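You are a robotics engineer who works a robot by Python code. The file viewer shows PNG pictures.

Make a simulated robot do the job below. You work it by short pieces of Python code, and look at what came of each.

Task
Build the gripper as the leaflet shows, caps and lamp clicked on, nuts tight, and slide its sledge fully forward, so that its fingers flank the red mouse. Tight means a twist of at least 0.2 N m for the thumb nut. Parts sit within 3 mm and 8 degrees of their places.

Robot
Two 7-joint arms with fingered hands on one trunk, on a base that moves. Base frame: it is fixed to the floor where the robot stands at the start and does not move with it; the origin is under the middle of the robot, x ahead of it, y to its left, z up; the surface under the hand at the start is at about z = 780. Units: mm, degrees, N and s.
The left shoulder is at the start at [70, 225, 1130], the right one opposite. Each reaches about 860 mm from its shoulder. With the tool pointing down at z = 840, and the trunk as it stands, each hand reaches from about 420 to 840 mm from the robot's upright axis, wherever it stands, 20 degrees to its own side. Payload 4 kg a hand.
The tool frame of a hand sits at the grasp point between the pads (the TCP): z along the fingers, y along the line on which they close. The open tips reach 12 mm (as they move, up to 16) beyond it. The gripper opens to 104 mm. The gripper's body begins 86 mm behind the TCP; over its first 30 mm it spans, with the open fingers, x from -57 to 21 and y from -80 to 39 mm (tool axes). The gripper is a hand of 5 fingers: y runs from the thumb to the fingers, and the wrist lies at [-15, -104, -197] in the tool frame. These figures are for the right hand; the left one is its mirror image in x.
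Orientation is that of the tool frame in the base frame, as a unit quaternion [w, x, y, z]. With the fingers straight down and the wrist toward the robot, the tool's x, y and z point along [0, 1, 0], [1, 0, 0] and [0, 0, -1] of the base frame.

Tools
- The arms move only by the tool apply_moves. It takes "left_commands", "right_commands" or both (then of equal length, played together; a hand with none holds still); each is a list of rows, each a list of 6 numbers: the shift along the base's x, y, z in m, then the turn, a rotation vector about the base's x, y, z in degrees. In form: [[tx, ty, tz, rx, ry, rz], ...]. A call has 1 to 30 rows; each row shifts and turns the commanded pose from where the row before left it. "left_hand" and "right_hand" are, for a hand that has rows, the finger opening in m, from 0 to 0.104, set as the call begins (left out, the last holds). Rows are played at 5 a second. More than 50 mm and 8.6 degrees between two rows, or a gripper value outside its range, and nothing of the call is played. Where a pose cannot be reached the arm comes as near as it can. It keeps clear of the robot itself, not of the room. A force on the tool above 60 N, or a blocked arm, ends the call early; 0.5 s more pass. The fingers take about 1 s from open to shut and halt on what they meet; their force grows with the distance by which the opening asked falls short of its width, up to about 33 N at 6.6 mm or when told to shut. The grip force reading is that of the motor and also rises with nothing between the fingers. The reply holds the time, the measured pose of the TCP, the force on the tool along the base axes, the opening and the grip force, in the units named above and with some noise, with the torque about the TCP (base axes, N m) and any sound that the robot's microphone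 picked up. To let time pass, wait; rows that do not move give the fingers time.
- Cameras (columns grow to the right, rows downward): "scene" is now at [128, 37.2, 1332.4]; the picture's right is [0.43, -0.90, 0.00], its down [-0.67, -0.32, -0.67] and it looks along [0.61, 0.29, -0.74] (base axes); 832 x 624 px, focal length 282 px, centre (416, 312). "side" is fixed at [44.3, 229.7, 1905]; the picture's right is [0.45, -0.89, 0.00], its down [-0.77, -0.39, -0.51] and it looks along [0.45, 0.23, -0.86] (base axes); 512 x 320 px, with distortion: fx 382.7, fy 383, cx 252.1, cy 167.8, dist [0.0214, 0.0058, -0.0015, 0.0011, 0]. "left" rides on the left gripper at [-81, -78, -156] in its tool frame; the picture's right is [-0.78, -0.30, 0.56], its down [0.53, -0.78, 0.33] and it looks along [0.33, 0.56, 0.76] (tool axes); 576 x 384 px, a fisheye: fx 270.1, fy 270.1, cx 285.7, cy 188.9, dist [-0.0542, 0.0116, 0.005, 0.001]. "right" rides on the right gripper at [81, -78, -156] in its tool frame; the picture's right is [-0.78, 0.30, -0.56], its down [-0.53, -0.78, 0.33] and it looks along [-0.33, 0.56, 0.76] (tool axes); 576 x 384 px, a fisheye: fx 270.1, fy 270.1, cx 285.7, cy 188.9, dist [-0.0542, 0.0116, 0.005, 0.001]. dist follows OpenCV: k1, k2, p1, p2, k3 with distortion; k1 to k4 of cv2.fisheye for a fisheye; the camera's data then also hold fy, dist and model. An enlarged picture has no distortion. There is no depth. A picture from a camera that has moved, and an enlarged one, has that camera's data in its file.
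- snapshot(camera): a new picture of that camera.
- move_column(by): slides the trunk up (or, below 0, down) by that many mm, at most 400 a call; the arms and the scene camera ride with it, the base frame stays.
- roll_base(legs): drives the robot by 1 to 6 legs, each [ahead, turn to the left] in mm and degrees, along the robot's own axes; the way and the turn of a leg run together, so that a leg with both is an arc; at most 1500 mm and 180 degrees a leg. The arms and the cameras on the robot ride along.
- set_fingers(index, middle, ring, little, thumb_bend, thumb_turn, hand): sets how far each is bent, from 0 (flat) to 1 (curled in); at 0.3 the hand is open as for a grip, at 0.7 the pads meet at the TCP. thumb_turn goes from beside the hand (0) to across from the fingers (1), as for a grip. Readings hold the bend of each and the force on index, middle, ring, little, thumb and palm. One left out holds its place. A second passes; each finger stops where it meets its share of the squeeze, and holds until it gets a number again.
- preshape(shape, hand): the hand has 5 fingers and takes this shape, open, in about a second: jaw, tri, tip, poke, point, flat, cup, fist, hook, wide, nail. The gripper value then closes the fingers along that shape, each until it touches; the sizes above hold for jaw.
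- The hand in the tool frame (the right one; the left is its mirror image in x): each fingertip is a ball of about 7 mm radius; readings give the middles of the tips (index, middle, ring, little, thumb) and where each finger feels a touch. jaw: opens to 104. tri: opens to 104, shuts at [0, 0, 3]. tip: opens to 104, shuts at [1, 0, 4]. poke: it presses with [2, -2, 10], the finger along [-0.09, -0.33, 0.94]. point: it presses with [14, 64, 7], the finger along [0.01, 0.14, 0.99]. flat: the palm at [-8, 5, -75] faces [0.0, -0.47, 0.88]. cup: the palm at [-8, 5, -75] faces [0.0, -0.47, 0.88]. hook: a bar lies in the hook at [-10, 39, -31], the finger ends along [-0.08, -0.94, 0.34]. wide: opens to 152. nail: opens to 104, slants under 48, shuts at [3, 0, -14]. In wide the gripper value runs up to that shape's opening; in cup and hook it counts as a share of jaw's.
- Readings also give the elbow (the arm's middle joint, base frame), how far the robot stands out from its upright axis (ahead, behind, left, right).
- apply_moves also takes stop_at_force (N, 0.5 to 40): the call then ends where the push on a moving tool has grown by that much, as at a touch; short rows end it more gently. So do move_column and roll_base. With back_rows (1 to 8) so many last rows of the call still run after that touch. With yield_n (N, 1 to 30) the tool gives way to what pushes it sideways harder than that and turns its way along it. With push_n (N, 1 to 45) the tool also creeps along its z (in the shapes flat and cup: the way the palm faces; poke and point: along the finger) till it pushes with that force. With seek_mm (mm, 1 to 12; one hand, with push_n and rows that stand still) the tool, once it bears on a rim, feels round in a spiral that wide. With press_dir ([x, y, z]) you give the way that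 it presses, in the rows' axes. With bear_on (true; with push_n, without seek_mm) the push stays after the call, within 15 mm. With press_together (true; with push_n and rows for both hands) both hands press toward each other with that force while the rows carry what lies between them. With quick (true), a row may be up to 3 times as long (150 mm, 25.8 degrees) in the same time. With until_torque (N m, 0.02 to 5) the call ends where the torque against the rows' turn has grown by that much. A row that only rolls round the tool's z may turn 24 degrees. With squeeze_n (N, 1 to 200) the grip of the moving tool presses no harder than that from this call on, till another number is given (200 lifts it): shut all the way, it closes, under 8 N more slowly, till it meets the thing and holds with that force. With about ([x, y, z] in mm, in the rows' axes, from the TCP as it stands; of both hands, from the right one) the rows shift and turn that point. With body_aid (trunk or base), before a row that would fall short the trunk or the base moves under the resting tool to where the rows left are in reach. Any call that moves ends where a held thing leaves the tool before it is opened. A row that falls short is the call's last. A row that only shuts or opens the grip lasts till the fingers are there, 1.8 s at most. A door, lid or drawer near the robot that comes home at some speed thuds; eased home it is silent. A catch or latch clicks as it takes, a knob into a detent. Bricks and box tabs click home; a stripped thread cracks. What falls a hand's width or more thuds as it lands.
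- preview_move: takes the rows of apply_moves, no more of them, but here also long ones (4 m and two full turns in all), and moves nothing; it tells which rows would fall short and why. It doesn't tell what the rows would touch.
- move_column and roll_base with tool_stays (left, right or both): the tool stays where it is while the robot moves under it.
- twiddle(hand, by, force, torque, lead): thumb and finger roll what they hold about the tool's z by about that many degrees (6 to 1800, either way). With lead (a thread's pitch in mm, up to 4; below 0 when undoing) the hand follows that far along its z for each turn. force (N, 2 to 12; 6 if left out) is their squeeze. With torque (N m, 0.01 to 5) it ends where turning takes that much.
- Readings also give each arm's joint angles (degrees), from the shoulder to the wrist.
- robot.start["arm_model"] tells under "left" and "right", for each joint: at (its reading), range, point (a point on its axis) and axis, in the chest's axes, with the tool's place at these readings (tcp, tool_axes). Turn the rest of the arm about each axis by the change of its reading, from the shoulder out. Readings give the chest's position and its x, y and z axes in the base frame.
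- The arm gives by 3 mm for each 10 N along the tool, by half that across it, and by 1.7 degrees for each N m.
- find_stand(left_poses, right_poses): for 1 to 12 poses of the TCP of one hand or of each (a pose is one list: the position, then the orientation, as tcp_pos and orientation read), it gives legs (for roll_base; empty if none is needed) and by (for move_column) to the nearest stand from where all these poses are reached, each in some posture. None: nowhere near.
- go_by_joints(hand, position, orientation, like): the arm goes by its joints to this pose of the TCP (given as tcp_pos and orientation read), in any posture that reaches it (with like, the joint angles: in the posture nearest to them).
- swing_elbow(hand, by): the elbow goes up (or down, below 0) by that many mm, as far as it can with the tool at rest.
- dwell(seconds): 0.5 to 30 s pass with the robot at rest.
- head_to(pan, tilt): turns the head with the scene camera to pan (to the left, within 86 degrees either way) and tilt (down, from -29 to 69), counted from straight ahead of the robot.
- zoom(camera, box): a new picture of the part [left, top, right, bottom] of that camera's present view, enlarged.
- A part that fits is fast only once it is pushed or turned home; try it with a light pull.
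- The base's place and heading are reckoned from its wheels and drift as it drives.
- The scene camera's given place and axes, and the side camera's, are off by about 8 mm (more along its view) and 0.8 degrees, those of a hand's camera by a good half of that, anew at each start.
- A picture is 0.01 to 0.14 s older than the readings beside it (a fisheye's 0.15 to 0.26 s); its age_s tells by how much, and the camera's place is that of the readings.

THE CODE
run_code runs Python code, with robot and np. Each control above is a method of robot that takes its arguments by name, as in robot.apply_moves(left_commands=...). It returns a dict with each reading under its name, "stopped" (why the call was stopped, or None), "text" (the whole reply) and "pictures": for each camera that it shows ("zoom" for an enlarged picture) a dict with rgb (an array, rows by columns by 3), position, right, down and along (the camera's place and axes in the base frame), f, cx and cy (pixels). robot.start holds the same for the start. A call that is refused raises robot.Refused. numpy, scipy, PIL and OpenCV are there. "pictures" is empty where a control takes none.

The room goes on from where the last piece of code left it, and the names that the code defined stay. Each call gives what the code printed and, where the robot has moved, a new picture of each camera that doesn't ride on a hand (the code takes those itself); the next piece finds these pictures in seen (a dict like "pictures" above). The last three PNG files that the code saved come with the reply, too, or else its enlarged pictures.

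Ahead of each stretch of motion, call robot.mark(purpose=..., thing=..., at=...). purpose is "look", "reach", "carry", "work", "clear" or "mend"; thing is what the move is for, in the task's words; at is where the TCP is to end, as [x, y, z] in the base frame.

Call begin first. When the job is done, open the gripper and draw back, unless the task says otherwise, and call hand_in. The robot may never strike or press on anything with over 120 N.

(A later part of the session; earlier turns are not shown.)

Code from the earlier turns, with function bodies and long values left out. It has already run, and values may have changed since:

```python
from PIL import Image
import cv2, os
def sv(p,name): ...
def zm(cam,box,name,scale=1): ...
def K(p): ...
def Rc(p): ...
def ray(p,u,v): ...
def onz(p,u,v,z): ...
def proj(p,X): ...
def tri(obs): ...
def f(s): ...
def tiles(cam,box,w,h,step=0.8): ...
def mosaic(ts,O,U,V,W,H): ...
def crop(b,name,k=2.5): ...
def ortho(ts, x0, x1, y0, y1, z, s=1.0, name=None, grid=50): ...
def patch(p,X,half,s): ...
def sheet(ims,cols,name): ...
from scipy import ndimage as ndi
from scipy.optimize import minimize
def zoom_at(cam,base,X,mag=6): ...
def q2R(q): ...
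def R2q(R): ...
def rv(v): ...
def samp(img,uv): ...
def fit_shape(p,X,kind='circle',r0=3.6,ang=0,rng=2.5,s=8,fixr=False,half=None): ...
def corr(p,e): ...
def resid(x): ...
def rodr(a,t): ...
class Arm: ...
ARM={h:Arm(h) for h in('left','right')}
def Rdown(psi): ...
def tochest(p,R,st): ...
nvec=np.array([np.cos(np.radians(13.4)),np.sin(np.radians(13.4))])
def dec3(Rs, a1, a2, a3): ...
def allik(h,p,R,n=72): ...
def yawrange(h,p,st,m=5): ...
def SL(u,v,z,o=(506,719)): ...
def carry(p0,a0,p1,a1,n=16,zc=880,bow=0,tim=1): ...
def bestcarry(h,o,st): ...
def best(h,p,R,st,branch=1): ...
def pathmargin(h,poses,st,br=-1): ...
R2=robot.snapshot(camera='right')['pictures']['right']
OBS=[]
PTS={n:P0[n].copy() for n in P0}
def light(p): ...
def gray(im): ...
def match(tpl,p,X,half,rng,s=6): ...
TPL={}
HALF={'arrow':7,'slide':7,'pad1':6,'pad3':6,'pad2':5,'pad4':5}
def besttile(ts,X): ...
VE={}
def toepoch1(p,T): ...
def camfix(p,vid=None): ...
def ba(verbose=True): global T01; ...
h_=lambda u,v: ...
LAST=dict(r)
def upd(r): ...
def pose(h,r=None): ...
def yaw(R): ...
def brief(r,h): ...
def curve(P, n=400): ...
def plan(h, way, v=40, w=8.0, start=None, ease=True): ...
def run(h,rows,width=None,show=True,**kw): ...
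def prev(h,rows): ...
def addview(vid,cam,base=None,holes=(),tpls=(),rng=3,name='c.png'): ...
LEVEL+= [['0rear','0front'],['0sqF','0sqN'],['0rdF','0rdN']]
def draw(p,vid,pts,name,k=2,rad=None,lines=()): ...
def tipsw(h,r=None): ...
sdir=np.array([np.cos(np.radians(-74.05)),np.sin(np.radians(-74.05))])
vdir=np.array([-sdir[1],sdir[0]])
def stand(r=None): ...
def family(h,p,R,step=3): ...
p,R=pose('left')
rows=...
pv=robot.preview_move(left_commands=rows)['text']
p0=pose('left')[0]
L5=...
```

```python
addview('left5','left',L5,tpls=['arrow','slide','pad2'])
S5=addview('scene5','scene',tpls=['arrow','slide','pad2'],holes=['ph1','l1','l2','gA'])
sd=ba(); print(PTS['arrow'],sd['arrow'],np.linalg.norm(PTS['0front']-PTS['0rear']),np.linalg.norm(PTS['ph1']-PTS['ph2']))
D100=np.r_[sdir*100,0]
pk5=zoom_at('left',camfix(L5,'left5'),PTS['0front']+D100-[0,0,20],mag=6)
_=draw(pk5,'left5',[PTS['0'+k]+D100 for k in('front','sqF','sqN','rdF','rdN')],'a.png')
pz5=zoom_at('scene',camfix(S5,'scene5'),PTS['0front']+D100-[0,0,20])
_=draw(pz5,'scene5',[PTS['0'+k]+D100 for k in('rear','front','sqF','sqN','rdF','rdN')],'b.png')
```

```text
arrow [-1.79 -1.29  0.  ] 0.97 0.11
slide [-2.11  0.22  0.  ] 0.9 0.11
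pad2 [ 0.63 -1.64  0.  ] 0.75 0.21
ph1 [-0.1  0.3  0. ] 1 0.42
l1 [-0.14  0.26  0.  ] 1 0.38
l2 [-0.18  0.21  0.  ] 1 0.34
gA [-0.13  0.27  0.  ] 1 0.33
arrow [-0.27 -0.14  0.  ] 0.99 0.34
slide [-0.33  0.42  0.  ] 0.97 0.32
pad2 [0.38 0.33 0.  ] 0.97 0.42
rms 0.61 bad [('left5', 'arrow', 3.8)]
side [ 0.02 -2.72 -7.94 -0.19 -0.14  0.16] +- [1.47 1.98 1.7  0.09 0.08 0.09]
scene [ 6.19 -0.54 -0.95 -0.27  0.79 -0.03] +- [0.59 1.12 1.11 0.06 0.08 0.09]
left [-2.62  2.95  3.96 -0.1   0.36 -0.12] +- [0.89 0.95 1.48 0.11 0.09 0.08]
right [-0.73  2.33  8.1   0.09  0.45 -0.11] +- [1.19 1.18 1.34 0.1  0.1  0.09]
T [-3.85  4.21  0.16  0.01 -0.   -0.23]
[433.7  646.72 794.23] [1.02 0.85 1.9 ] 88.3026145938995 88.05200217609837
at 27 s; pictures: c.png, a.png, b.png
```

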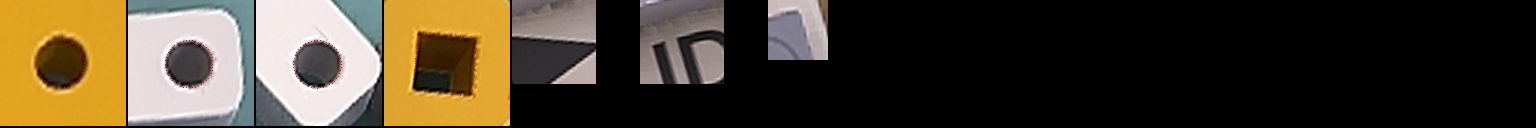

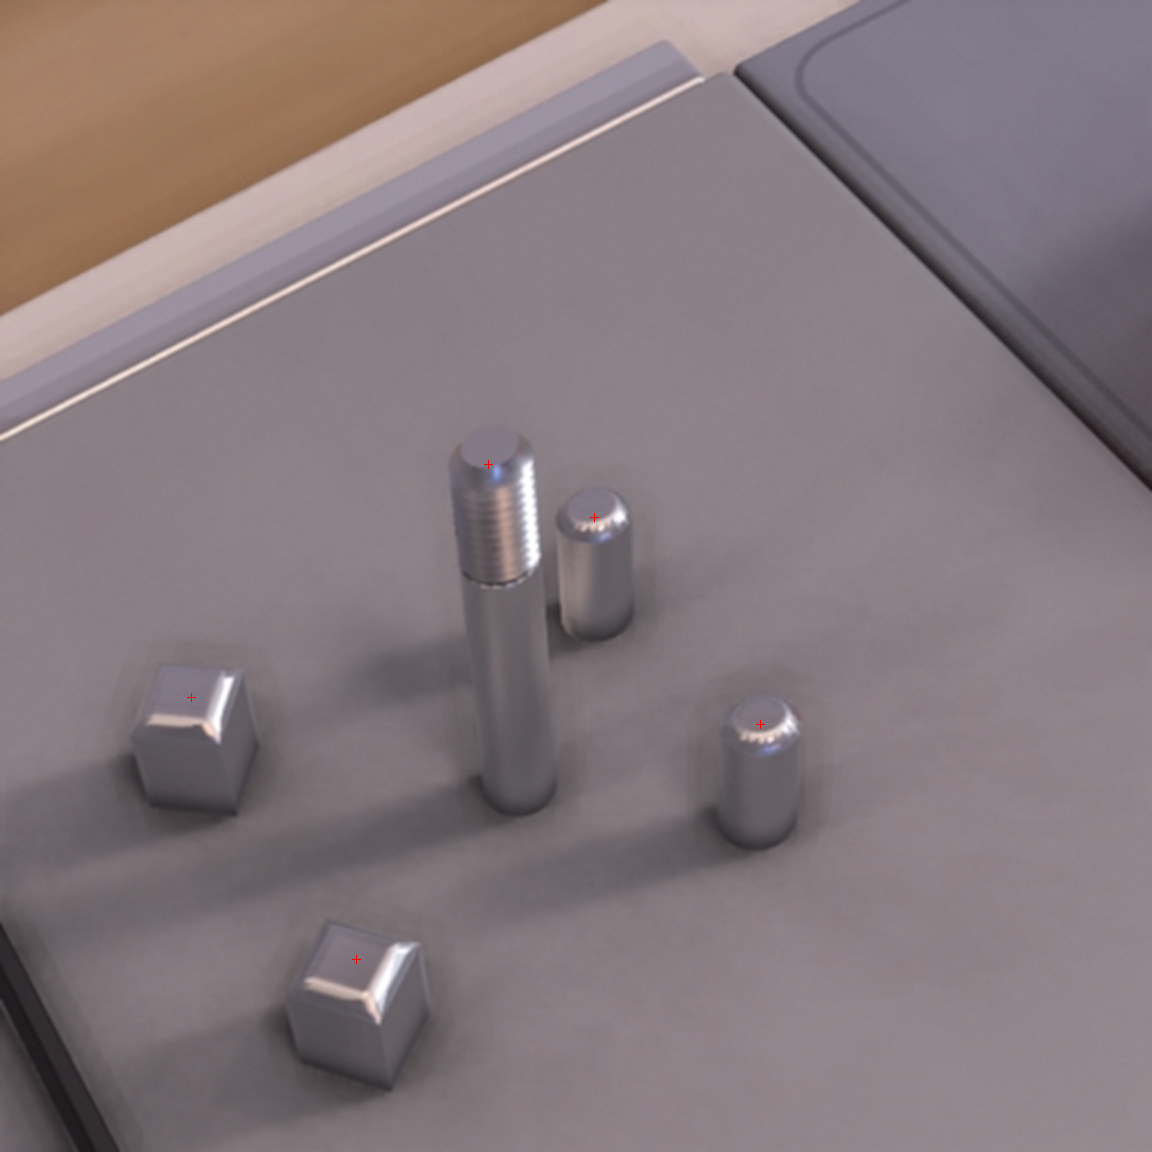

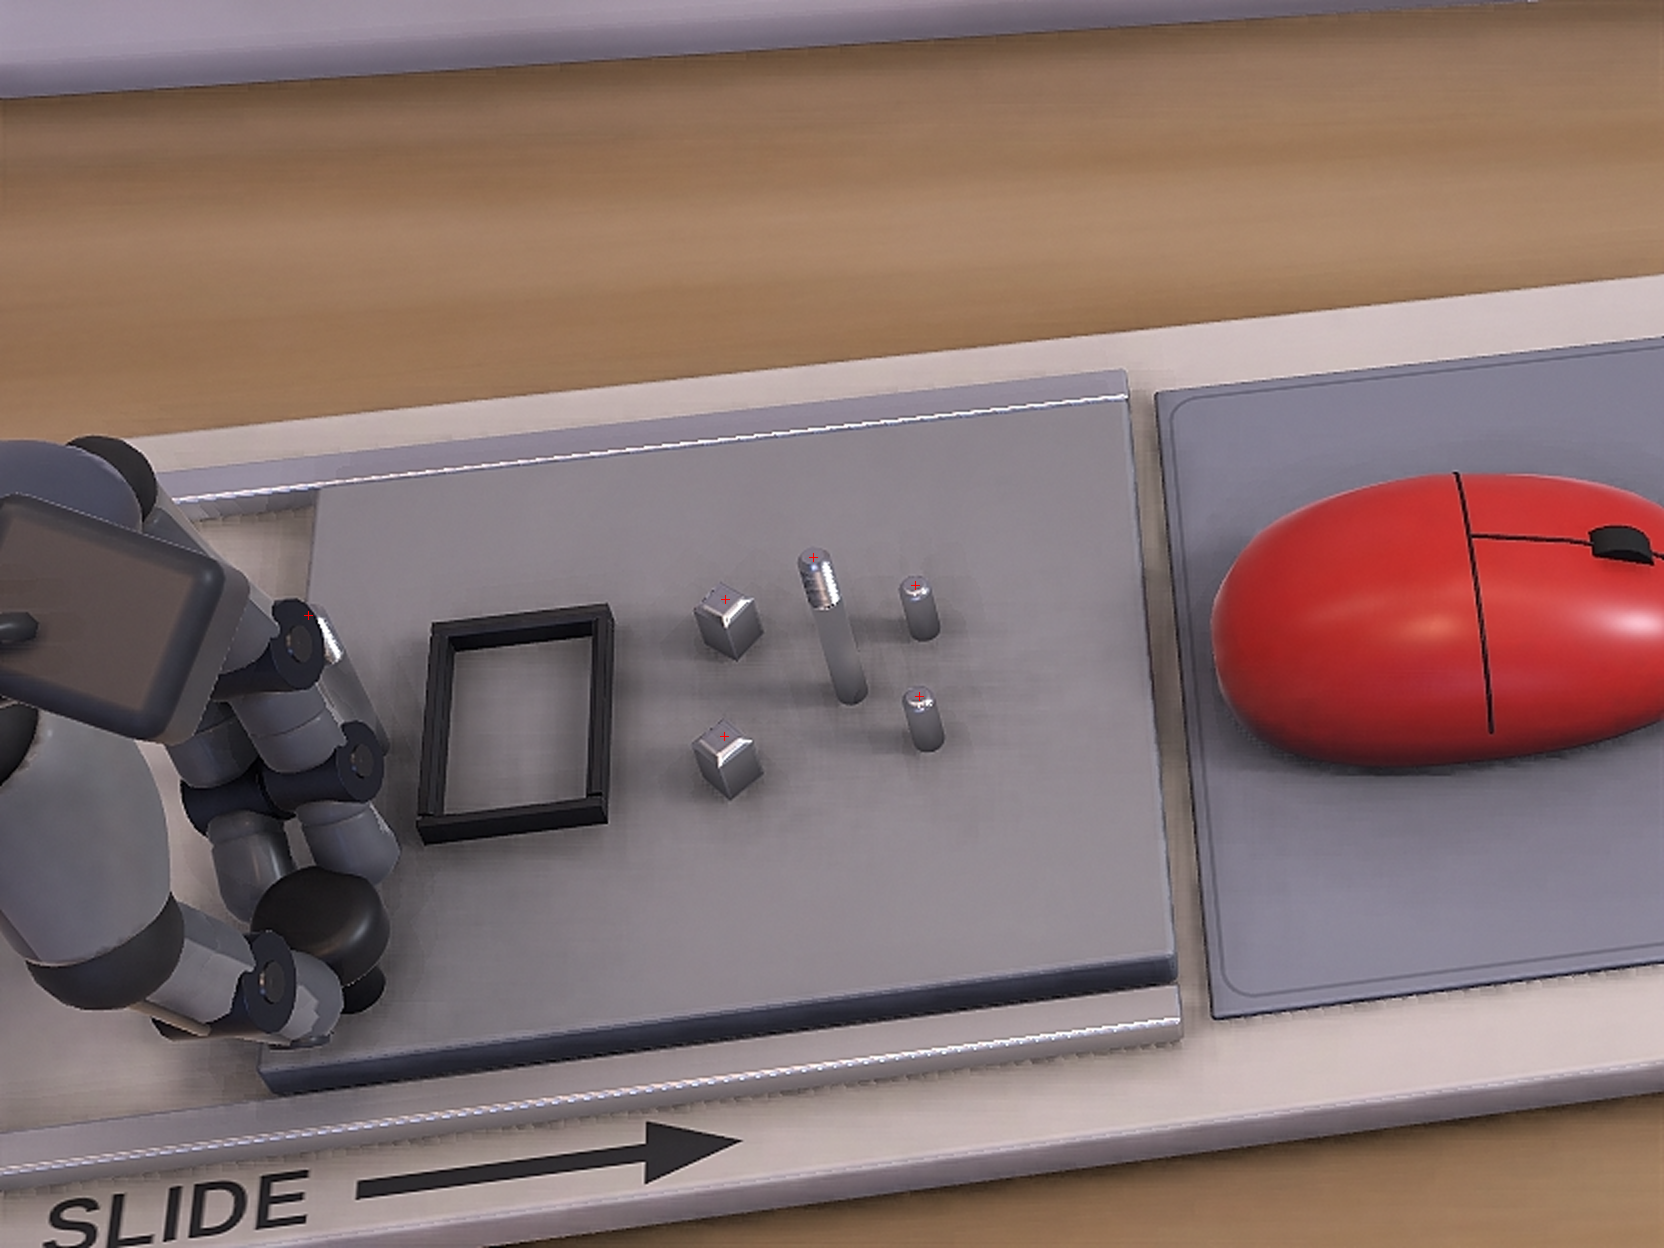

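```python
for k in('rear','front','sqF','sqN','rdF','rdN'): PTS[k]=PTS['0'+k]+D100
for k,uv in dict(front=(490,447),sqF=(190,690),sqN=(352,955),rdF=(594,506),rdN=(760,715)).items(): OBS.append(('left5',k,light(pk5),np.array(h_(*uv)),0.15))
for k,uv in dict(front=(814,557),sqF=(724,598),sqN=(723,735),rdF=(915,584),rdN=(918,695)).items(): OBS.append(('scene5',k,light(pz5),np.array(h_(*uv)),0.3))
LEVEL[-3:]=[['0rear','0front','rear','front'],['0sqF','0sqN','sqF','sqN'],['0rdF','0rdN','rdF','rdN']]
CMD={}
def sync(h): CMD[h]=pose(h)
def plan2(h,way,**k): return plan(h,way,start=CMD[h],**k)
def advance(h,rows):
    p,R=CMD[h]
    for x in rows: p=p+np.array(x[:3])*1000; R=rv(x[3:])@R
    CMD[h]=(p,R)
def run(h,rows,width=None,show=True,**kw):
    for i in range(0,len(rows),30):
        a={h+'_commands':rows[i:i+30]}
        if width is not None: a[h+'_hand']=width/1000
        r=upd(robot.apply_moves(**a,**kw)); advance(h,rows[i:i+30])
        if r['stopped']: break
    if r['stopped'] or any(k in kw for k in('push_n','yield_n','seek_mm')): sync(h)
    if show: brief(r,h); print('   cmd-meas',CMD[h][0]-pose(h)[0])
    return r
sync('left'); sync('right')
p=CMD['left'][0]; ln=[-14,-4.2,0]
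way=[(p+[-4,14,60],16,ln),(p+[-50,50,90],0),((300,810,905),-40)]
rows=[[0]*6]*2+plan2('left',way); pv=robot.preview_move(left_commands=rows)['text']; print(len(rows),pv)
if 'fall short' not in pv:
    robot.mark(purpose='clear',thing="the sledge's knob",at=[300,810,905])
    r=run('left',rows,width=36)
    L6=robot.snapshot(camera='left')['pictures']['left']; L6['cam']='left'
    Image.fromarray(L6['rgb']).resize((1152,768),Image.LANCZOS).save('a.png')
```

```text
12 every row is in reach
left fingertips at the last pose, as now bent (base frame): [[302.0, 796.0, 900.0], [312.0, 810.0, 900.0], [314.0, 830.0, 970.0], [321.0, 840.0, 975.0], [287.0, 821.0, 901.0]]
t=30.4 stop=None p=[299.4 807.8 904.7] yaw=-40.20 tilt=[-0.24  0.52] F=[0.1, 0.2, -0.4] T=[-0.01, -0.02, 0.03] w=35.7 g=0.0 ff=[0.1, 0.1, 0.0, 0.1, 0.1, 0.0]
   q=[-23.5, 140.5, -9.1, 130.2, 20.4, 17.0, 70.4] chest z=1130.3
   >> left joints allow a turn about the tool's z of: [250.0, -40.0]
   cmd-meas [0.6 2.2 0.3]
at 30 s; pictures: scene, side, a.png
```

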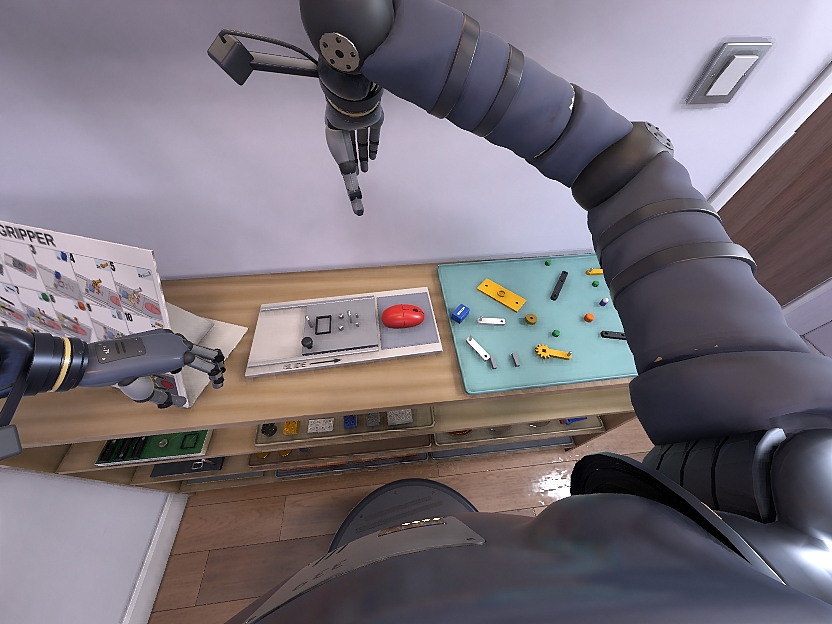

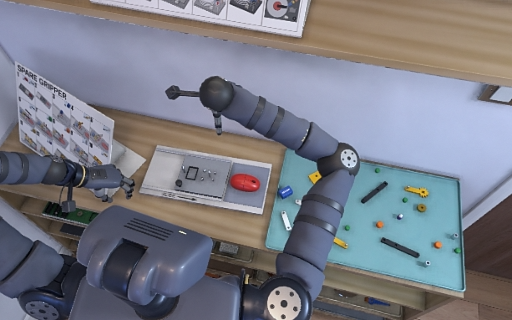

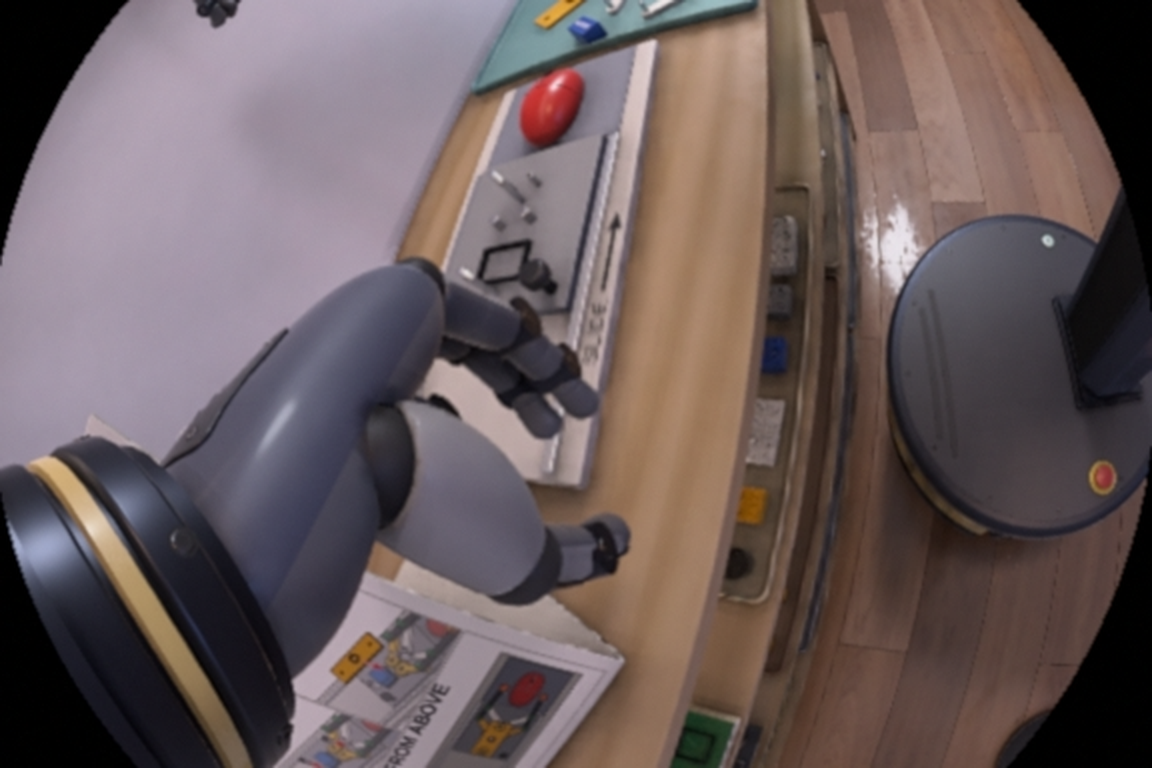

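```python
addview('left6','left',L6,tpls=['arrow'])
S6=addview('scene6','scene',tpls=['arrow','slide'],holes=['ph1','l1','l2'])
sd=ba()
pm=zoom_at('scene',camfix(S6,'scene6'),[590,390,805]); pmc=camfix(pm,'scene6')
SD=robot.snapshot(camera='side')['pictures']['side']; SD['cam']='side'
pm2=zoom_at('side',camfix(SD),[590,390,805]); pm2c=camfix(pm2)
pm3=zoom_at('right',camfix(R2,'right2'),[590,390,805]); pm3c=camfix(pm3,'right2')
def gridpatch(p,X,half,s,step=10):
    im=patch(p,X,half,s).copy()
    for x in np.arange(np.ceil((X[0]-half)/step)*step,X[0]+half,step):
        v=int(round((X[0]+half-x)*s-.5)); cv2.putText(im,str(int(x)),(0,v+4),0,0.35,(255,255,0),1)
        for y in np.arange(np.ceil((X[1]-half)/step)*step,X[1]+half,step):
            u=int(round((X[1]+half-y)*s-.5)); cv2.circle(im,(u,v),1,(255,0,255),-1); cv2.putText(im,str(int(y)),(u-10,10),0,0.35,(255,255,0),1)
    return im
sheet([gridpatch(p,[590,390,807],40,6) for p in(pmc,pm2c,pm3c)],3,'a.png')
print(PTS['l1'])
family('right',np.array([590,390,900.]),Rdown(-32),3)
```

```text
arrow [-2.84 -0.82  0.  ] 0.98 0.19
ph1 [ 0.17 -0.06  0.  ] 1 0.42
l1 [ 0.13 -0.1   0.  ] 1 0.37
l2 [ 0.14 -0.18  0.  ] 1 0.34
arrow [ 0.14 -0.43  0.  ] 0.99 0.33
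slide [ 0.13 -0.08  0.  ] 0.98 0.32
rms 0.58 bad []
side [-0.78 -2.64 -8.44 -0.21 -0.24  0.03] +- [1.43 1.91 1.52 0.09 0.07 0.08]
scene [ 5.62  0.01 -0.84 -0.27  0.66 -0.14] +- [0.56 1.06 1.09 0.06 0.07 0.07]
left [-3.48  4.62  4.72 -0.19  0.3  -0.23] +- [0.82 0.69 1.29 0.08 0.08 0.07]
right [-2.32  1.54  7.92  0.16  0.37 -0.24] +- [0.96 0.96 1.2  0.09 0.09 0.08]
T [-2.99  3.53  0.17  0.01 -0.   -0.34]
[581.27 298.33 791.68]
   [ -64.  139.   53.  121. -111.   88.  -46.] elbow [ 494.  153. 1233.] 1
   [-64. 139.  53. 121.  69. -88. 134.] elbow [ 494.  153. 1233.] 1
   [ 127.   32. -142.  121. -105.   75.  -42.] elbow [ 478.  190. 1290.] 4
   [ 116.   41. -127.  121. -111.   88.  -46.] elbow [ 494.  153. 1233.] 19
   [ 100.   47. -109.  121. -119.  100.  -52.] elbow [ 501.  130. 1167.] 14
   [  82.   48.  -87.  121. -127.  111.  -59.] elbow [ 499.  122. 1098.] 3
   [ 127.   32. -142.  121.   75.  -75.  138.] elbow [ 478.  190. 1290.] 4
   [ 116.   41. -127.  121.   69.  -88.  134.] elbow [ 494.  153. 1233.] 19
   [ 100.   47. -109.  121.   61. -100.  128.] elbow [ 501.  130. 1167.] 14
   [  82.   48.  -87.  121.   53. -111.  121.] elbow [ 499.  122. 1098.] 3
at 30 s; pictures: c.png, a.png
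```

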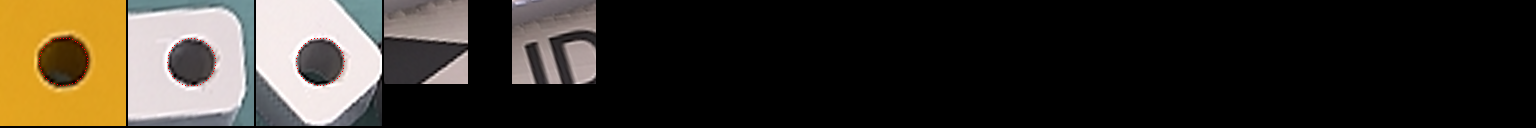

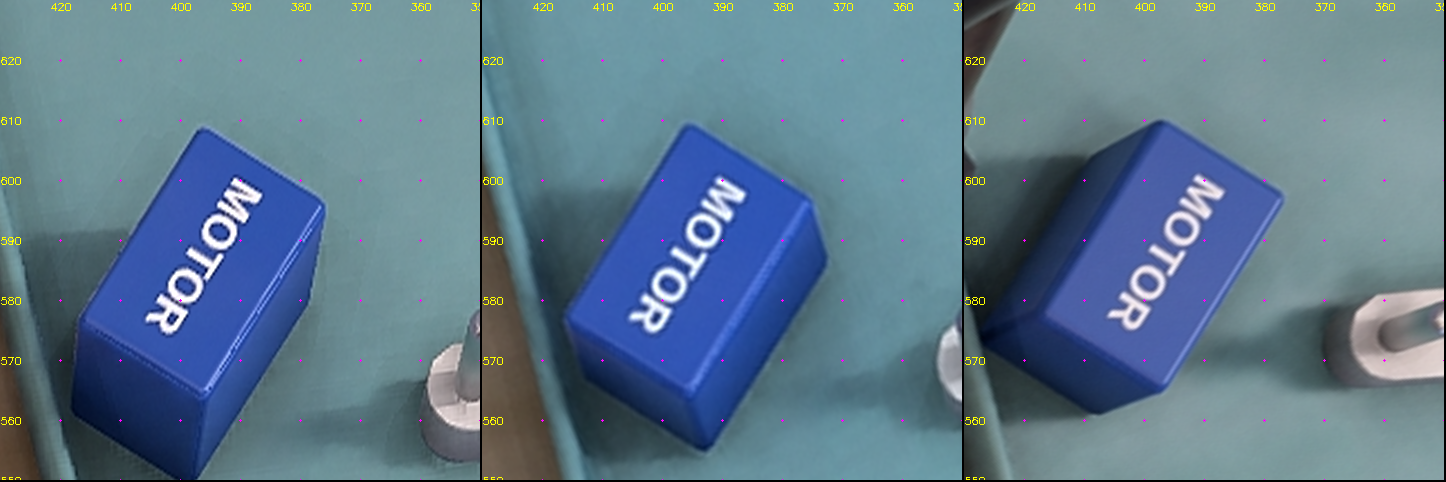

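```python
def fkw(h,q,st=None):
    st=st or stand(); x,R,P,A=ARM[h].fk(q); Z=rv([0,0,st[2]]); o=np.array([st[0],st[1],st[3]])
    return Z@x+o,Z@R,P@Z.T+o
qa=np.array(LAST['right_joint angles']); qb=np.array([105,45,-115,121,63,-96,130.])
for s_ in np.linspace(0,1,9):
    x,R,P=fkw('right',qa+(qb-qa)*s_); cam=x+R@[81,-78,-156]; print(x.round(),'n',int(x[:2]@nvec),'wrist',P[5].round(),'cam',cam.round(),int(cam[:2]@nvec))
```

```text
[ 577.  603. 1097.] n 701 wrist [ 487.  549. 1294.] cam [ 474.  647. 1252.] 611
[ 486.  674. 1087.] n 629 wrist [ 487.  544. 1269.] cam [ 483.  651. 1278.] 620
[ 420.  715. 1129.] n 574 wrist [ 489.  536. 1243.] cam [ 530.  633. 1264.] 662
[ 425.  735. 1181.] n 583 wrist [ 491.  525. 1217.] cam [ 562.  601. 1190.] 686
[ 491.  735. 1192.] n 648 wrist [ 493.  511. 1191.] cam [ 532.  567. 1107.] 649
[ 573.  703. 1140.] n 720 wrist [ 495.  495. 1165.] cam [ 470.  553. 1078.] 585
[ 626.  632. 1049.] n 755 wrist [ 495.  476. 1140.] cam [ 452.  564. 1093.] 570
[632. 525. 954.] n 736 wrist [ 494.  455. 1116.] cam [ 502.  560. 1092.] 618
[588. 392. 896.] n 662 wrist [ 490.  433. 1093.] cam [ 562.  502. 1052.] 663
at 30 s; pictures: none, as the robot has not moved
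```

```python
MO=np.array([587.3,396.3,806.])
robot.mark(purpose='reach',thing='the motor',at=[587.3,396.3,801.])
r=upd(robot.move_column(by=65,tool_stays='both')); brief(r,'left'); brief(r,'right')
r=upd(robot.preshape(shape='tri',hand='right'))
r=upd(robot.go_by_joints(hand='right',position=[587.3,396.3,880.],orientation=R2q(Rdown(-32.6)),like=[95,45,-112,120,60,-90,130])); brief(r,'right'); print(r['right_fingertips'])
CMD['right']=(np.array([587.3,396.3,880.]),Rdown(-32.6)); sync('left')
R7=robot.snapshot(camera='right')['pictures']['right']; R7['cam']='right'
Image.fromarray(R7['rgb']).resize((1152,768),Image.LANCZOS).save('a.png')
```

```text
t=32.0 stop=None p=[299.9 808.2 904.2] yaw=-40.10 tilt=[-0.19  0.67] F=[0.7, 0.3, 0.9] T=[-0.01, 0.02, 0.02] w=35.7 g=0.0 ff=[0.0, 0.0, 0.0, 0.1, 0.1, 0.0]
   q=[-37.2, 132.5, -2.9, 127.6, 17.1, 8.6, 66.3] chest z=1193.5
t=32.0 stop=None p=[ 578.3  603.1 1095. ] yaw=22.59 tilt=[0.06 0.1 ] F=[-0.1, 0.5, 0.5] T=[0.0, 0.02, 0.01] w=103.7 g=0.0 ff=[0.0, 0.1, 0.0, 0.0, 0.1, 0.1]
   q=[90.3, 24.8, -72.7, 102.8, -122.2, 96.8, -109.1] chest z=1193.5
t=38.2 stop=None p=[588.3 396.7 880.2] yaw=-32.61 tilt=[-0.05 -0.16] F=[0.6, 0.4, 0.4] T=[0.01, -0.04, -0.01] w=102.2 g=0.0 ff=[0.1, 0.0, 0.0, 0.0, 0.1, 0.0]
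   q=[91.7, 42.5, -115.2, 116.3, 52.5, -93.8, 135.2] chest z=1196.8
[[8.7, 57.7, 3.1], [-8.5, 58.9, 4.0], [-24.6, -7.8, -55.0], [-35.6, -7.9, -61.4], [-0.1, -60.1, 1.9]]
at 38 s; pictures: scene, side, a.png
```

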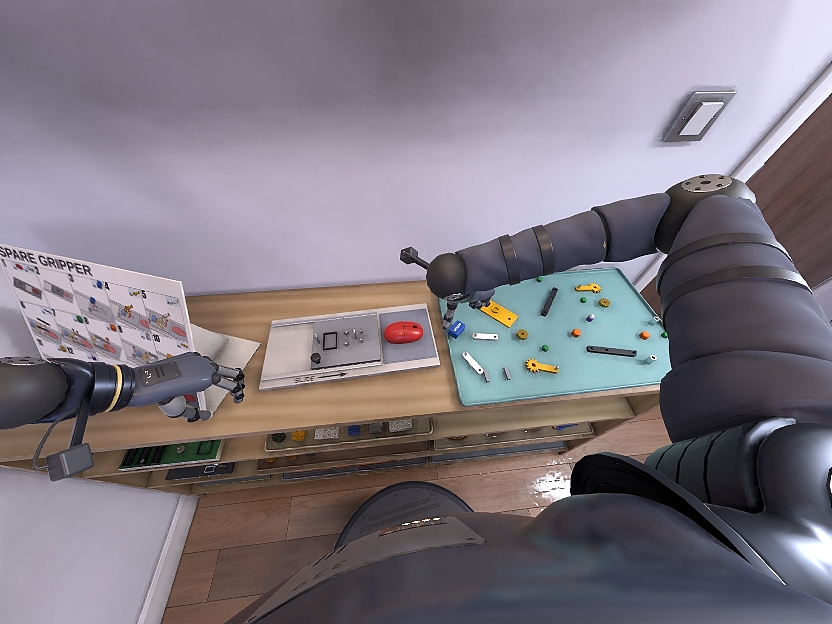

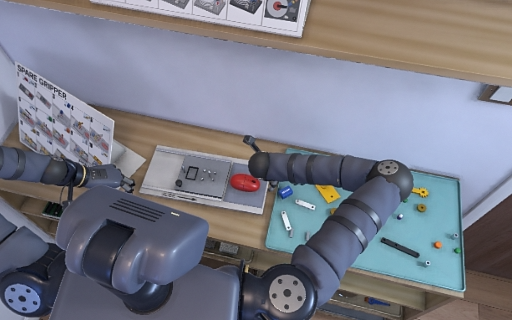

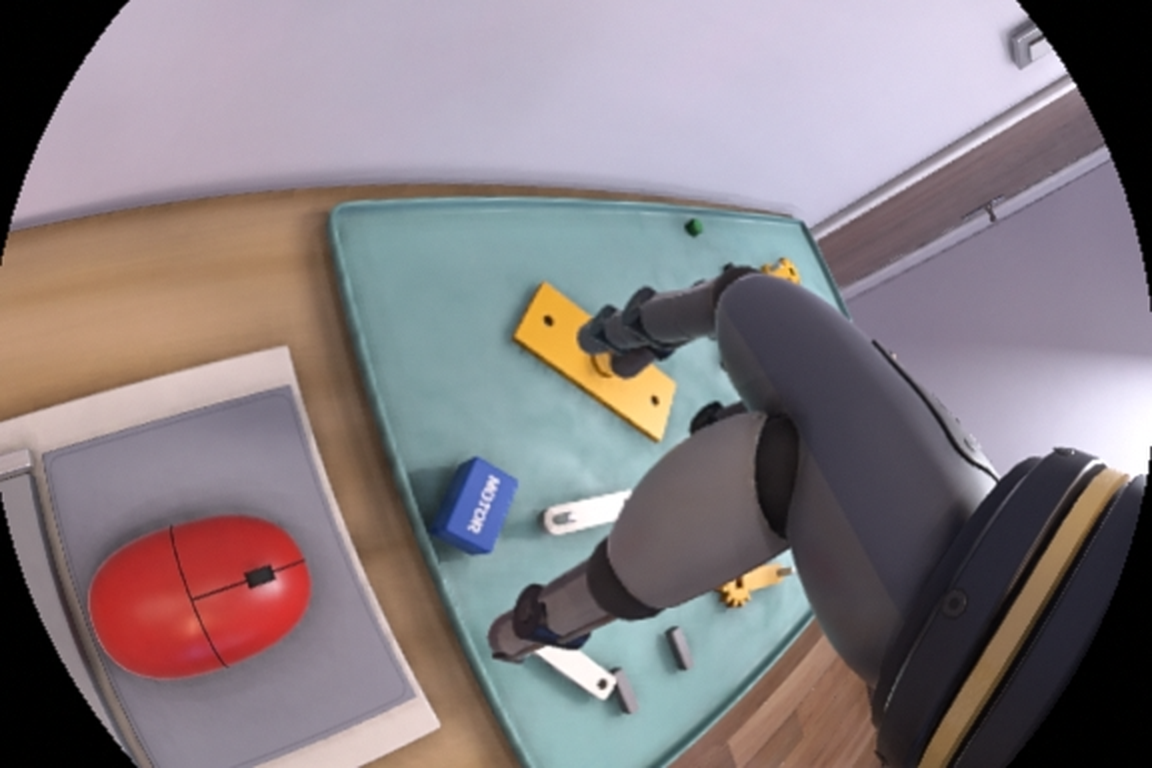

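```python
S7=addview('scene7','scene',tpls=['arrow','slide'],holes=['l1','l2','gA','gB','n1','n2','f1a','f1b','f2a','f2b','s1','ph2'],name='b.png')
addview('right7','right',R7,tpls=['pad2'],holes=['ph1','ph2','l2'],rng=4)
PTS['mot']=np.array([587.3,395.,806.]); HALF['mot']=11
TPL['mot']=patch(camfix(pm,'scene6'),PTS['mot'],11,6); OBS.append(('scene6','mot',light(pm),proj(camfix(pm,'scene6'),PTS['mot'])[0],.2))
pm7=zoom_at('right',camfix(R7,'right7'),PTS['mot'],mag=6)
for vid,p in(('right7',pm7),('right2',pm3),('side0',pm2)):
    pc=camfix(p,vid); Y,c=match(TPL['mot'],pc,PTS['mot'],11,5); print(vid,Y-PTS['mot'],c); OBS.append((vid,'mot',light(p),proj(pc,Y)[0],.15 if vid=='right7' else .25))
sd=ba()
for k in('mot','arrow','l1','front','ph1'): print(k,PTS[k],sd[k])
print(np.linalg.norm(PTS['0front']-PTS['0rear']),np.linalg.norm(PTS['ph1']-PTS['ph2']),np.linalg.norm(PTS['f1a']-PTS['f1b']),np.linalg.norm(PTS['front']-PTS['0front']))
print({v:VE[v].round(2) for v in VE})
sheet([gridpatch(camfix(p,v),PTS['mot'],32,10) for v,p in(('right7',pm7),('scene6',pm))],2,'a.png')
```

```text
l1 [0.1  0.26 0.  ] 1 0.41
l2 [0.1  0.22 0.  ] 1 0.37
gA [0.08 0.34 0.  ] 1 0.36
gB [0.04 0.55 0.  ] 1 0.41
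n1 [-0.03  0.43  0.  ] 1 0.39
n2 [0.05 0.65 0.  ] 1 0.38
f1a [0.18 0.5  0.  ] 1 0.35
f1b [0.16 0.51 0.  ] 1 0.34
f2a [0.22 0.39 0.  ] 1 0.43
f2b [0.16 0.43 0.  ] 1 0.42
s1 [-0.06  0.65  0.  ] 1 0.3
ph2 [0.09 0.34 0.  ] 1 0.42
arrow [0.16 0.03 0.  ] 0.99 0.36
slide [0.13 0.18 0.  ] 0.98 0.34
ph1 [-1.22 -2.18  0.  ] 1 0.15
ph2 [-1.85 -1.86  0.  ] 1 0.17
l2 [-0.9  -0.43  0.  ] 1 0.15
pad2 [-0.03 -2.2   0.  ] 0.93 0.12
right7 [-0.54 -1.38  0.  ] 0.9044963121414185
right2 [ 0.02 -0.24  0.  ] 0.8993083834648132
side0 [-0.13 -0.09  0.  ] 0.9378460049629211
rms 0.58 bad []
side [-1.41 -1.81 -8.16 -0.21 -0.2   0.1 ] +- [1.39 1.73 1.43 0.08 0.07 0.07]
scene [ 5.05  1.25 -1.03 -0.28  0.75 -0.05] +- [0.54 0.98 1.08 0.06 0.06 0.06]
left [-2.69  5.45  4.77 -0.11  0.32 -0.15] +- [0.75 0.63 1.26 0.08 0.08 0.06]
right [-3.    2.66  7.81  0.14  0.39 -0.22] +- [0.88 0.63 1.15 0.08 0.06 0.07]
T [-3.78  3.22  0.1   0.   -0.   -0.39]
mot [585.97 394.06 805.05] [0.56 0.62 1.49]
arrow [431.82 647.69 792.71] [0.4  0.43 1.49]
l1 [579.57 297.47 790.9 ] [0.61 0.67 1.47]
front [521.66 641.47 845.08] [0.67 0.49 1.55]
ph1 [692.19 329.79 788.72] [0.69 0.73 1.48]
88.23859507904638 88.18054352382983 36.23592792680571 100.43412215729109
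{'side0': array([-0., -0., -0., -0., -0.,  0.]), 'scene0': array([ 0.05,  0.08, -0.13,  0.01, -0.06, -0.04]), 'left0': array([ 0.11,  0.01, -0.  , -0.06,  0.06, -0.  ]), 'right0': array([ 0.01, -0.03,  0.03, -0.01,  0.06,  0.05]), 'scene1': array([ 0.01, -0.15,  0.52,  0.16, -0.09, -0.05]), 'scene2': array([ 0.01,  0.02, -0.03, -0.03,  0.02,  0.01]), 'left2': array([-0.06,  0.03,  0.04, -0.03, -0.1 ,  0.02]), 'right2': array([ 0.04,  0.11,  0.06, -0.06,  0.01,  0.04]), 'left3': array([ 0.04,  0.09, -0.6 , -0.  ,  0.21, -0.02]), 'scene3': array([-0.02,  0.02, -0.01, -0.03,  0.03,  0.01]), 'left5': array([-0.04, -0.06,  0.41,  0.05, -0.03,  0.01]), 'scene5': array([ 0.06, -0.  ,  0.02, -0.03,  0.04,  0.03]), 'left6': array([-0.04, -0.05, -0.01,  0.04, -0.03, -0.01]), 'scene6': array([-0.04,  0.05, -0.1 , -0.03,  0.02,  0.01]), 'scene7': array([-0.05, -0.02, -0.16, -0.02,  0.04,  0.02]), 'right7': array([-0.05, -0.06, -0.09,  0.1 , -0.07, -0.22])}
at 38 s; pictures: b.png, c.png, a.png
```

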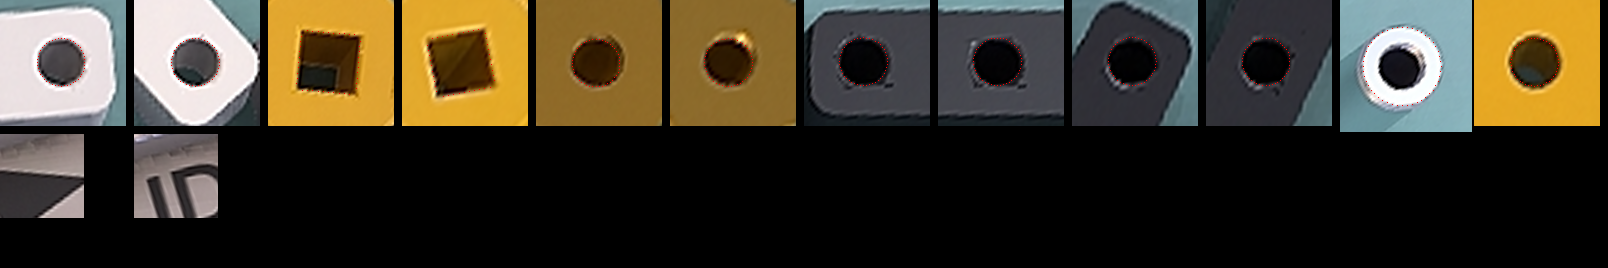

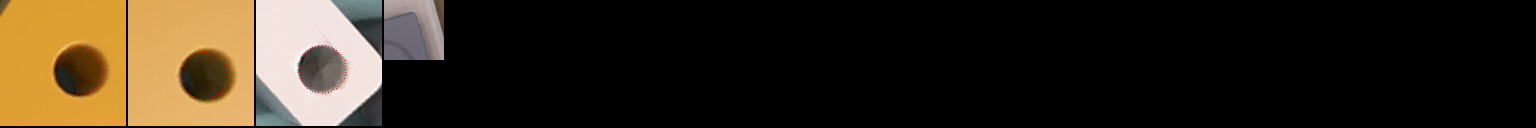

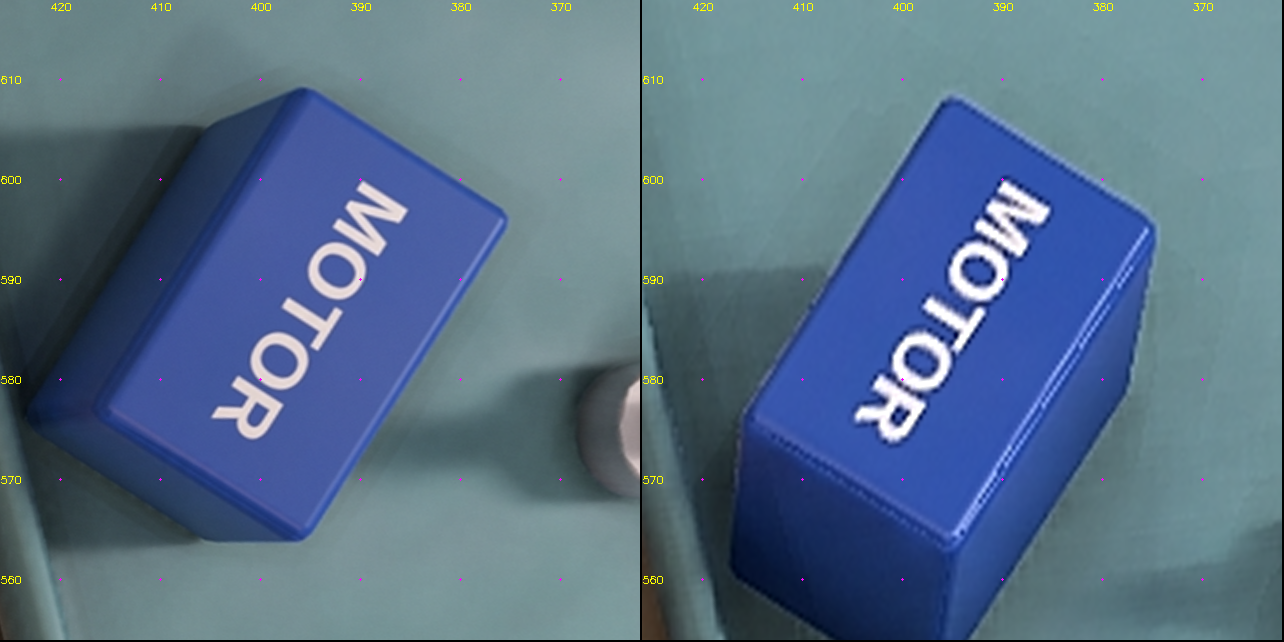

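```python
def seg(a,b,step=1.0,trim=0):
    a=np.array(a,float);b=np.array(b,float);L=np.linalg.norm(b-a);t=(b-a)/L
    s=np.linspace(trim,L-trim,max(2,int((L-2*trim)/step))); return np.c_[a+s[:,None]*t,np.tile(t,(len(s),1))]
def arc(c,r,a0=0,a1=360,step=.6):
    n=max(6,int(np.radians(a1-a0)*r/step)); a=np.radians(np.linspace(a0,a1,n,endpoint=(a1-a0)<360))
    return np.c_[c[0]+r*np.cos(a),c[1]+r*np.sin(a),np.full(n,c[2]),-np.sin(a),np.cos(a),np.zeros(n)]
def rect(cx,cy,z,lx,ly,trim=1.5,ang=0,step=1.0):
    R=rv([0,0,ang]); c=[R@np.array([sx*lx/2,sy*ly/2,0])+[cx,cy,z] for sx,sy in((1,1),(-1,1),(-1,-1),(1,-1))]
    return np.vstack([seg(c[i],c[(i+1)%4],step,trim) for i in range(4)])
def prep(p,sig):
    key='g%.1f'%sig
    if key not in p: p[key]=ndi.gaussian_filter(np.sqrt(p['rgb'].astype(np.float32)+8),(sig,sig,0))
    return p[key]
def escore(pc,raw,Mw,sig):
    uv=proj(pc,Mw[:,:3]); t=proj(pc,Mw[:,:3]+.2*Mw[:,3:6])-uv; t/=np.linalg.norm(t,axis=1)[:,None]+1e-9; n=np.c_[-t[:,1],t[:,0]]*max(sig,.8)
    g=prep(raw,sig); d=np.linalg.norm(samp(g,uv+n)-samp(g,uv-n),axis=1); return np.sqrt(d+.03).mean()
def xf(M,p,R): return np.c_[M[:,:3]@R.T+p,M[:,3:6]@R.T]
def fitpose(M,views,p,R,dof=(0,1,5),sigs=(4,2,1.2),grid=0,prior=None):
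    # views: list of (corrected picture, raw picture[, model]); dof: indices in x y z rx ry rz (base axes)
    x=np.zeros(len(dof)); p=np.array(p,float)
    def un(x):
        e=np.zeros(6); e[list(dof)]=x; return p+e[:3],rv(e[3:])@R
    for k,sg in enumerate(sigs):
        def f(x):
            pp,RR=un(x); s=-sum(escore(v[0],v[1],xf(v[2] if len(v)>2 else M,pp,RR),sg) for v in views)
            return s+(0 if prior is None else .002*np.sum((x/np.array(prior))**2))
        if k==0 and grid:
            c=[]
            for a in np.arange(-grid,grid+.01,.5):
                for b in np.arange(-grid,grid+.01,.5):
                    y=x.copy(); y[:2]=a,b; c.append((f(y),a,b))
            x[:2]=min(c)[1:]
        st=np.array([.12*sg if d<3 else .3*sg for d in dof])
        x=minimize(f,x,method='Nelder-Mead',options=dict(initial_simplex=np.vstack([x,x+np.diag(st)]),xatol=.01,fatol=1e-5,maxiter=150*len(dof))).x
    return un(x)
def overlay(pc,raw,Ms,k=2,crop=None):
    im=cv2.resize(raw['rgb'],None,fx=k,fy=k,interpolation=cv2.INTER_CUBIC); cols=[(255,0,0),(0,255,0),(255,255,0),(0,255,255)]
    for j,M in enumerate(Ms):
        for u,v in (proj(pc,M[:,:3])+.5)*k-.5: cv2.circle(im,(int(u*16),int(v*16)),12,cols[j%4],-1,cv2.LINE_AA,4)
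    if crop is not None:
        u,v=((proj(pc,crop[0])[0]+.5)*k).astype(int); h=crop[1]; im=np.pad(im,((h,h),(h,h),(0,0)))[max(v,0):v+2*h,max(u,0):u+2*h]
    return im
def ang(R): return np.degrees(np.arctan2(R[1,0],R[0,0]))
def look(cam,X,mag=6,vid=None):
    b=robot.snapshot(camera=cam)['pictures'][cam]; b['cam']=cam
    p=zoom_at(cam,camfix(b,vid),X,mag); return camfix(p,vid),p
M_MOT=rect(0,0,0,38,24,trim=2.5)
mp,mR=fitpose(M_MOT,[(camfix(pm7,'right7'),pm7),(camfix(pm,'scene6'),pm)],[586.5,395.8,804.5],rv([0,0,-32.6])); print(mp,ang(mR))
rows=plan2('right',[((mp[0],mp[1],840),ang(mR)),((mp[0],mp[1],815),ang(mR))],v=25)
r=run('right',rows,width=46)
rows=plan2('right',[((mp[0],mp[1],803.2),ang(mR))],v=5,ease=False)
r=run('right',rows,stop_at_force=3); print(r['right_fingertips'])
a=look('right',mp,4); b=look('scene',mp)
T=tipsw('right')[[0,1,4]]
sheet([draw(a[1],None,T,None,k=1.3,rad=7),draw(b[1],None,T,None,k=1.2,rad=7)],2,'a.png')
```

```text
[586.63 394.72 804.5 ] -32.30042859553204
t=39.5 stop=None p=[586.8 394.9 814.6] yaw=-32.61 tilt=[ 0.01 -0.26] F=[-0.4, -0.2, -0.9] T=[0.01, 0.0, -0.01] w=45.3 g=0.0 ff=[0.1, 0.0, 0.1, 0.1, 0.0, 0.1]
   q=[85.3, 39.9, -118.9, 111.4, 46.6, -88.9, 138.8] chest z=1194.2
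   >> right joints allow a turn about the tool's z of: [60.0, -90.0]
   cmd-meas [-0.17 -0.18  0.4 ]
t=40.8 stop=stopped in row 3 (right hand): the force on the tool changed by as much as was asked; the commanded pose now lies on the row's line, as far along as the tool got p=[587.5 394.1 806.7] yaw=-32.61 tilt=[ 0.01 -0.26] F=[-0.1, 0.9, 0.7] T=[0.01, 0.01, 0.01] w=45.8 g=0.0 ff=[0.1, 0.0, 0.0, 0.0, 0.4, 0.0]
   q=[84.0, 39.6, -119.0, 110.3, 45.6, -88.2, 138.9] chest z=1194.1
   >> right joints allow a turn about the tool's z of: [60.0, -90.0]
   >> stopped in row 3 (right hand): the force on the tool changed by as much as was asked; the commanded pose now lies on the row's line, as far along as the tool got
   cmd-meas [0. 0. 0.]
[[8.9, 29.7, 4.3], [-8.7, 29.5, 4.2], [-24.6, -7.8, -55.0], [-35.6, -7.9, -61.4], [-0.4, -31.8, 2.6]]
at 41 s; pictures: scene, side, a.png
```

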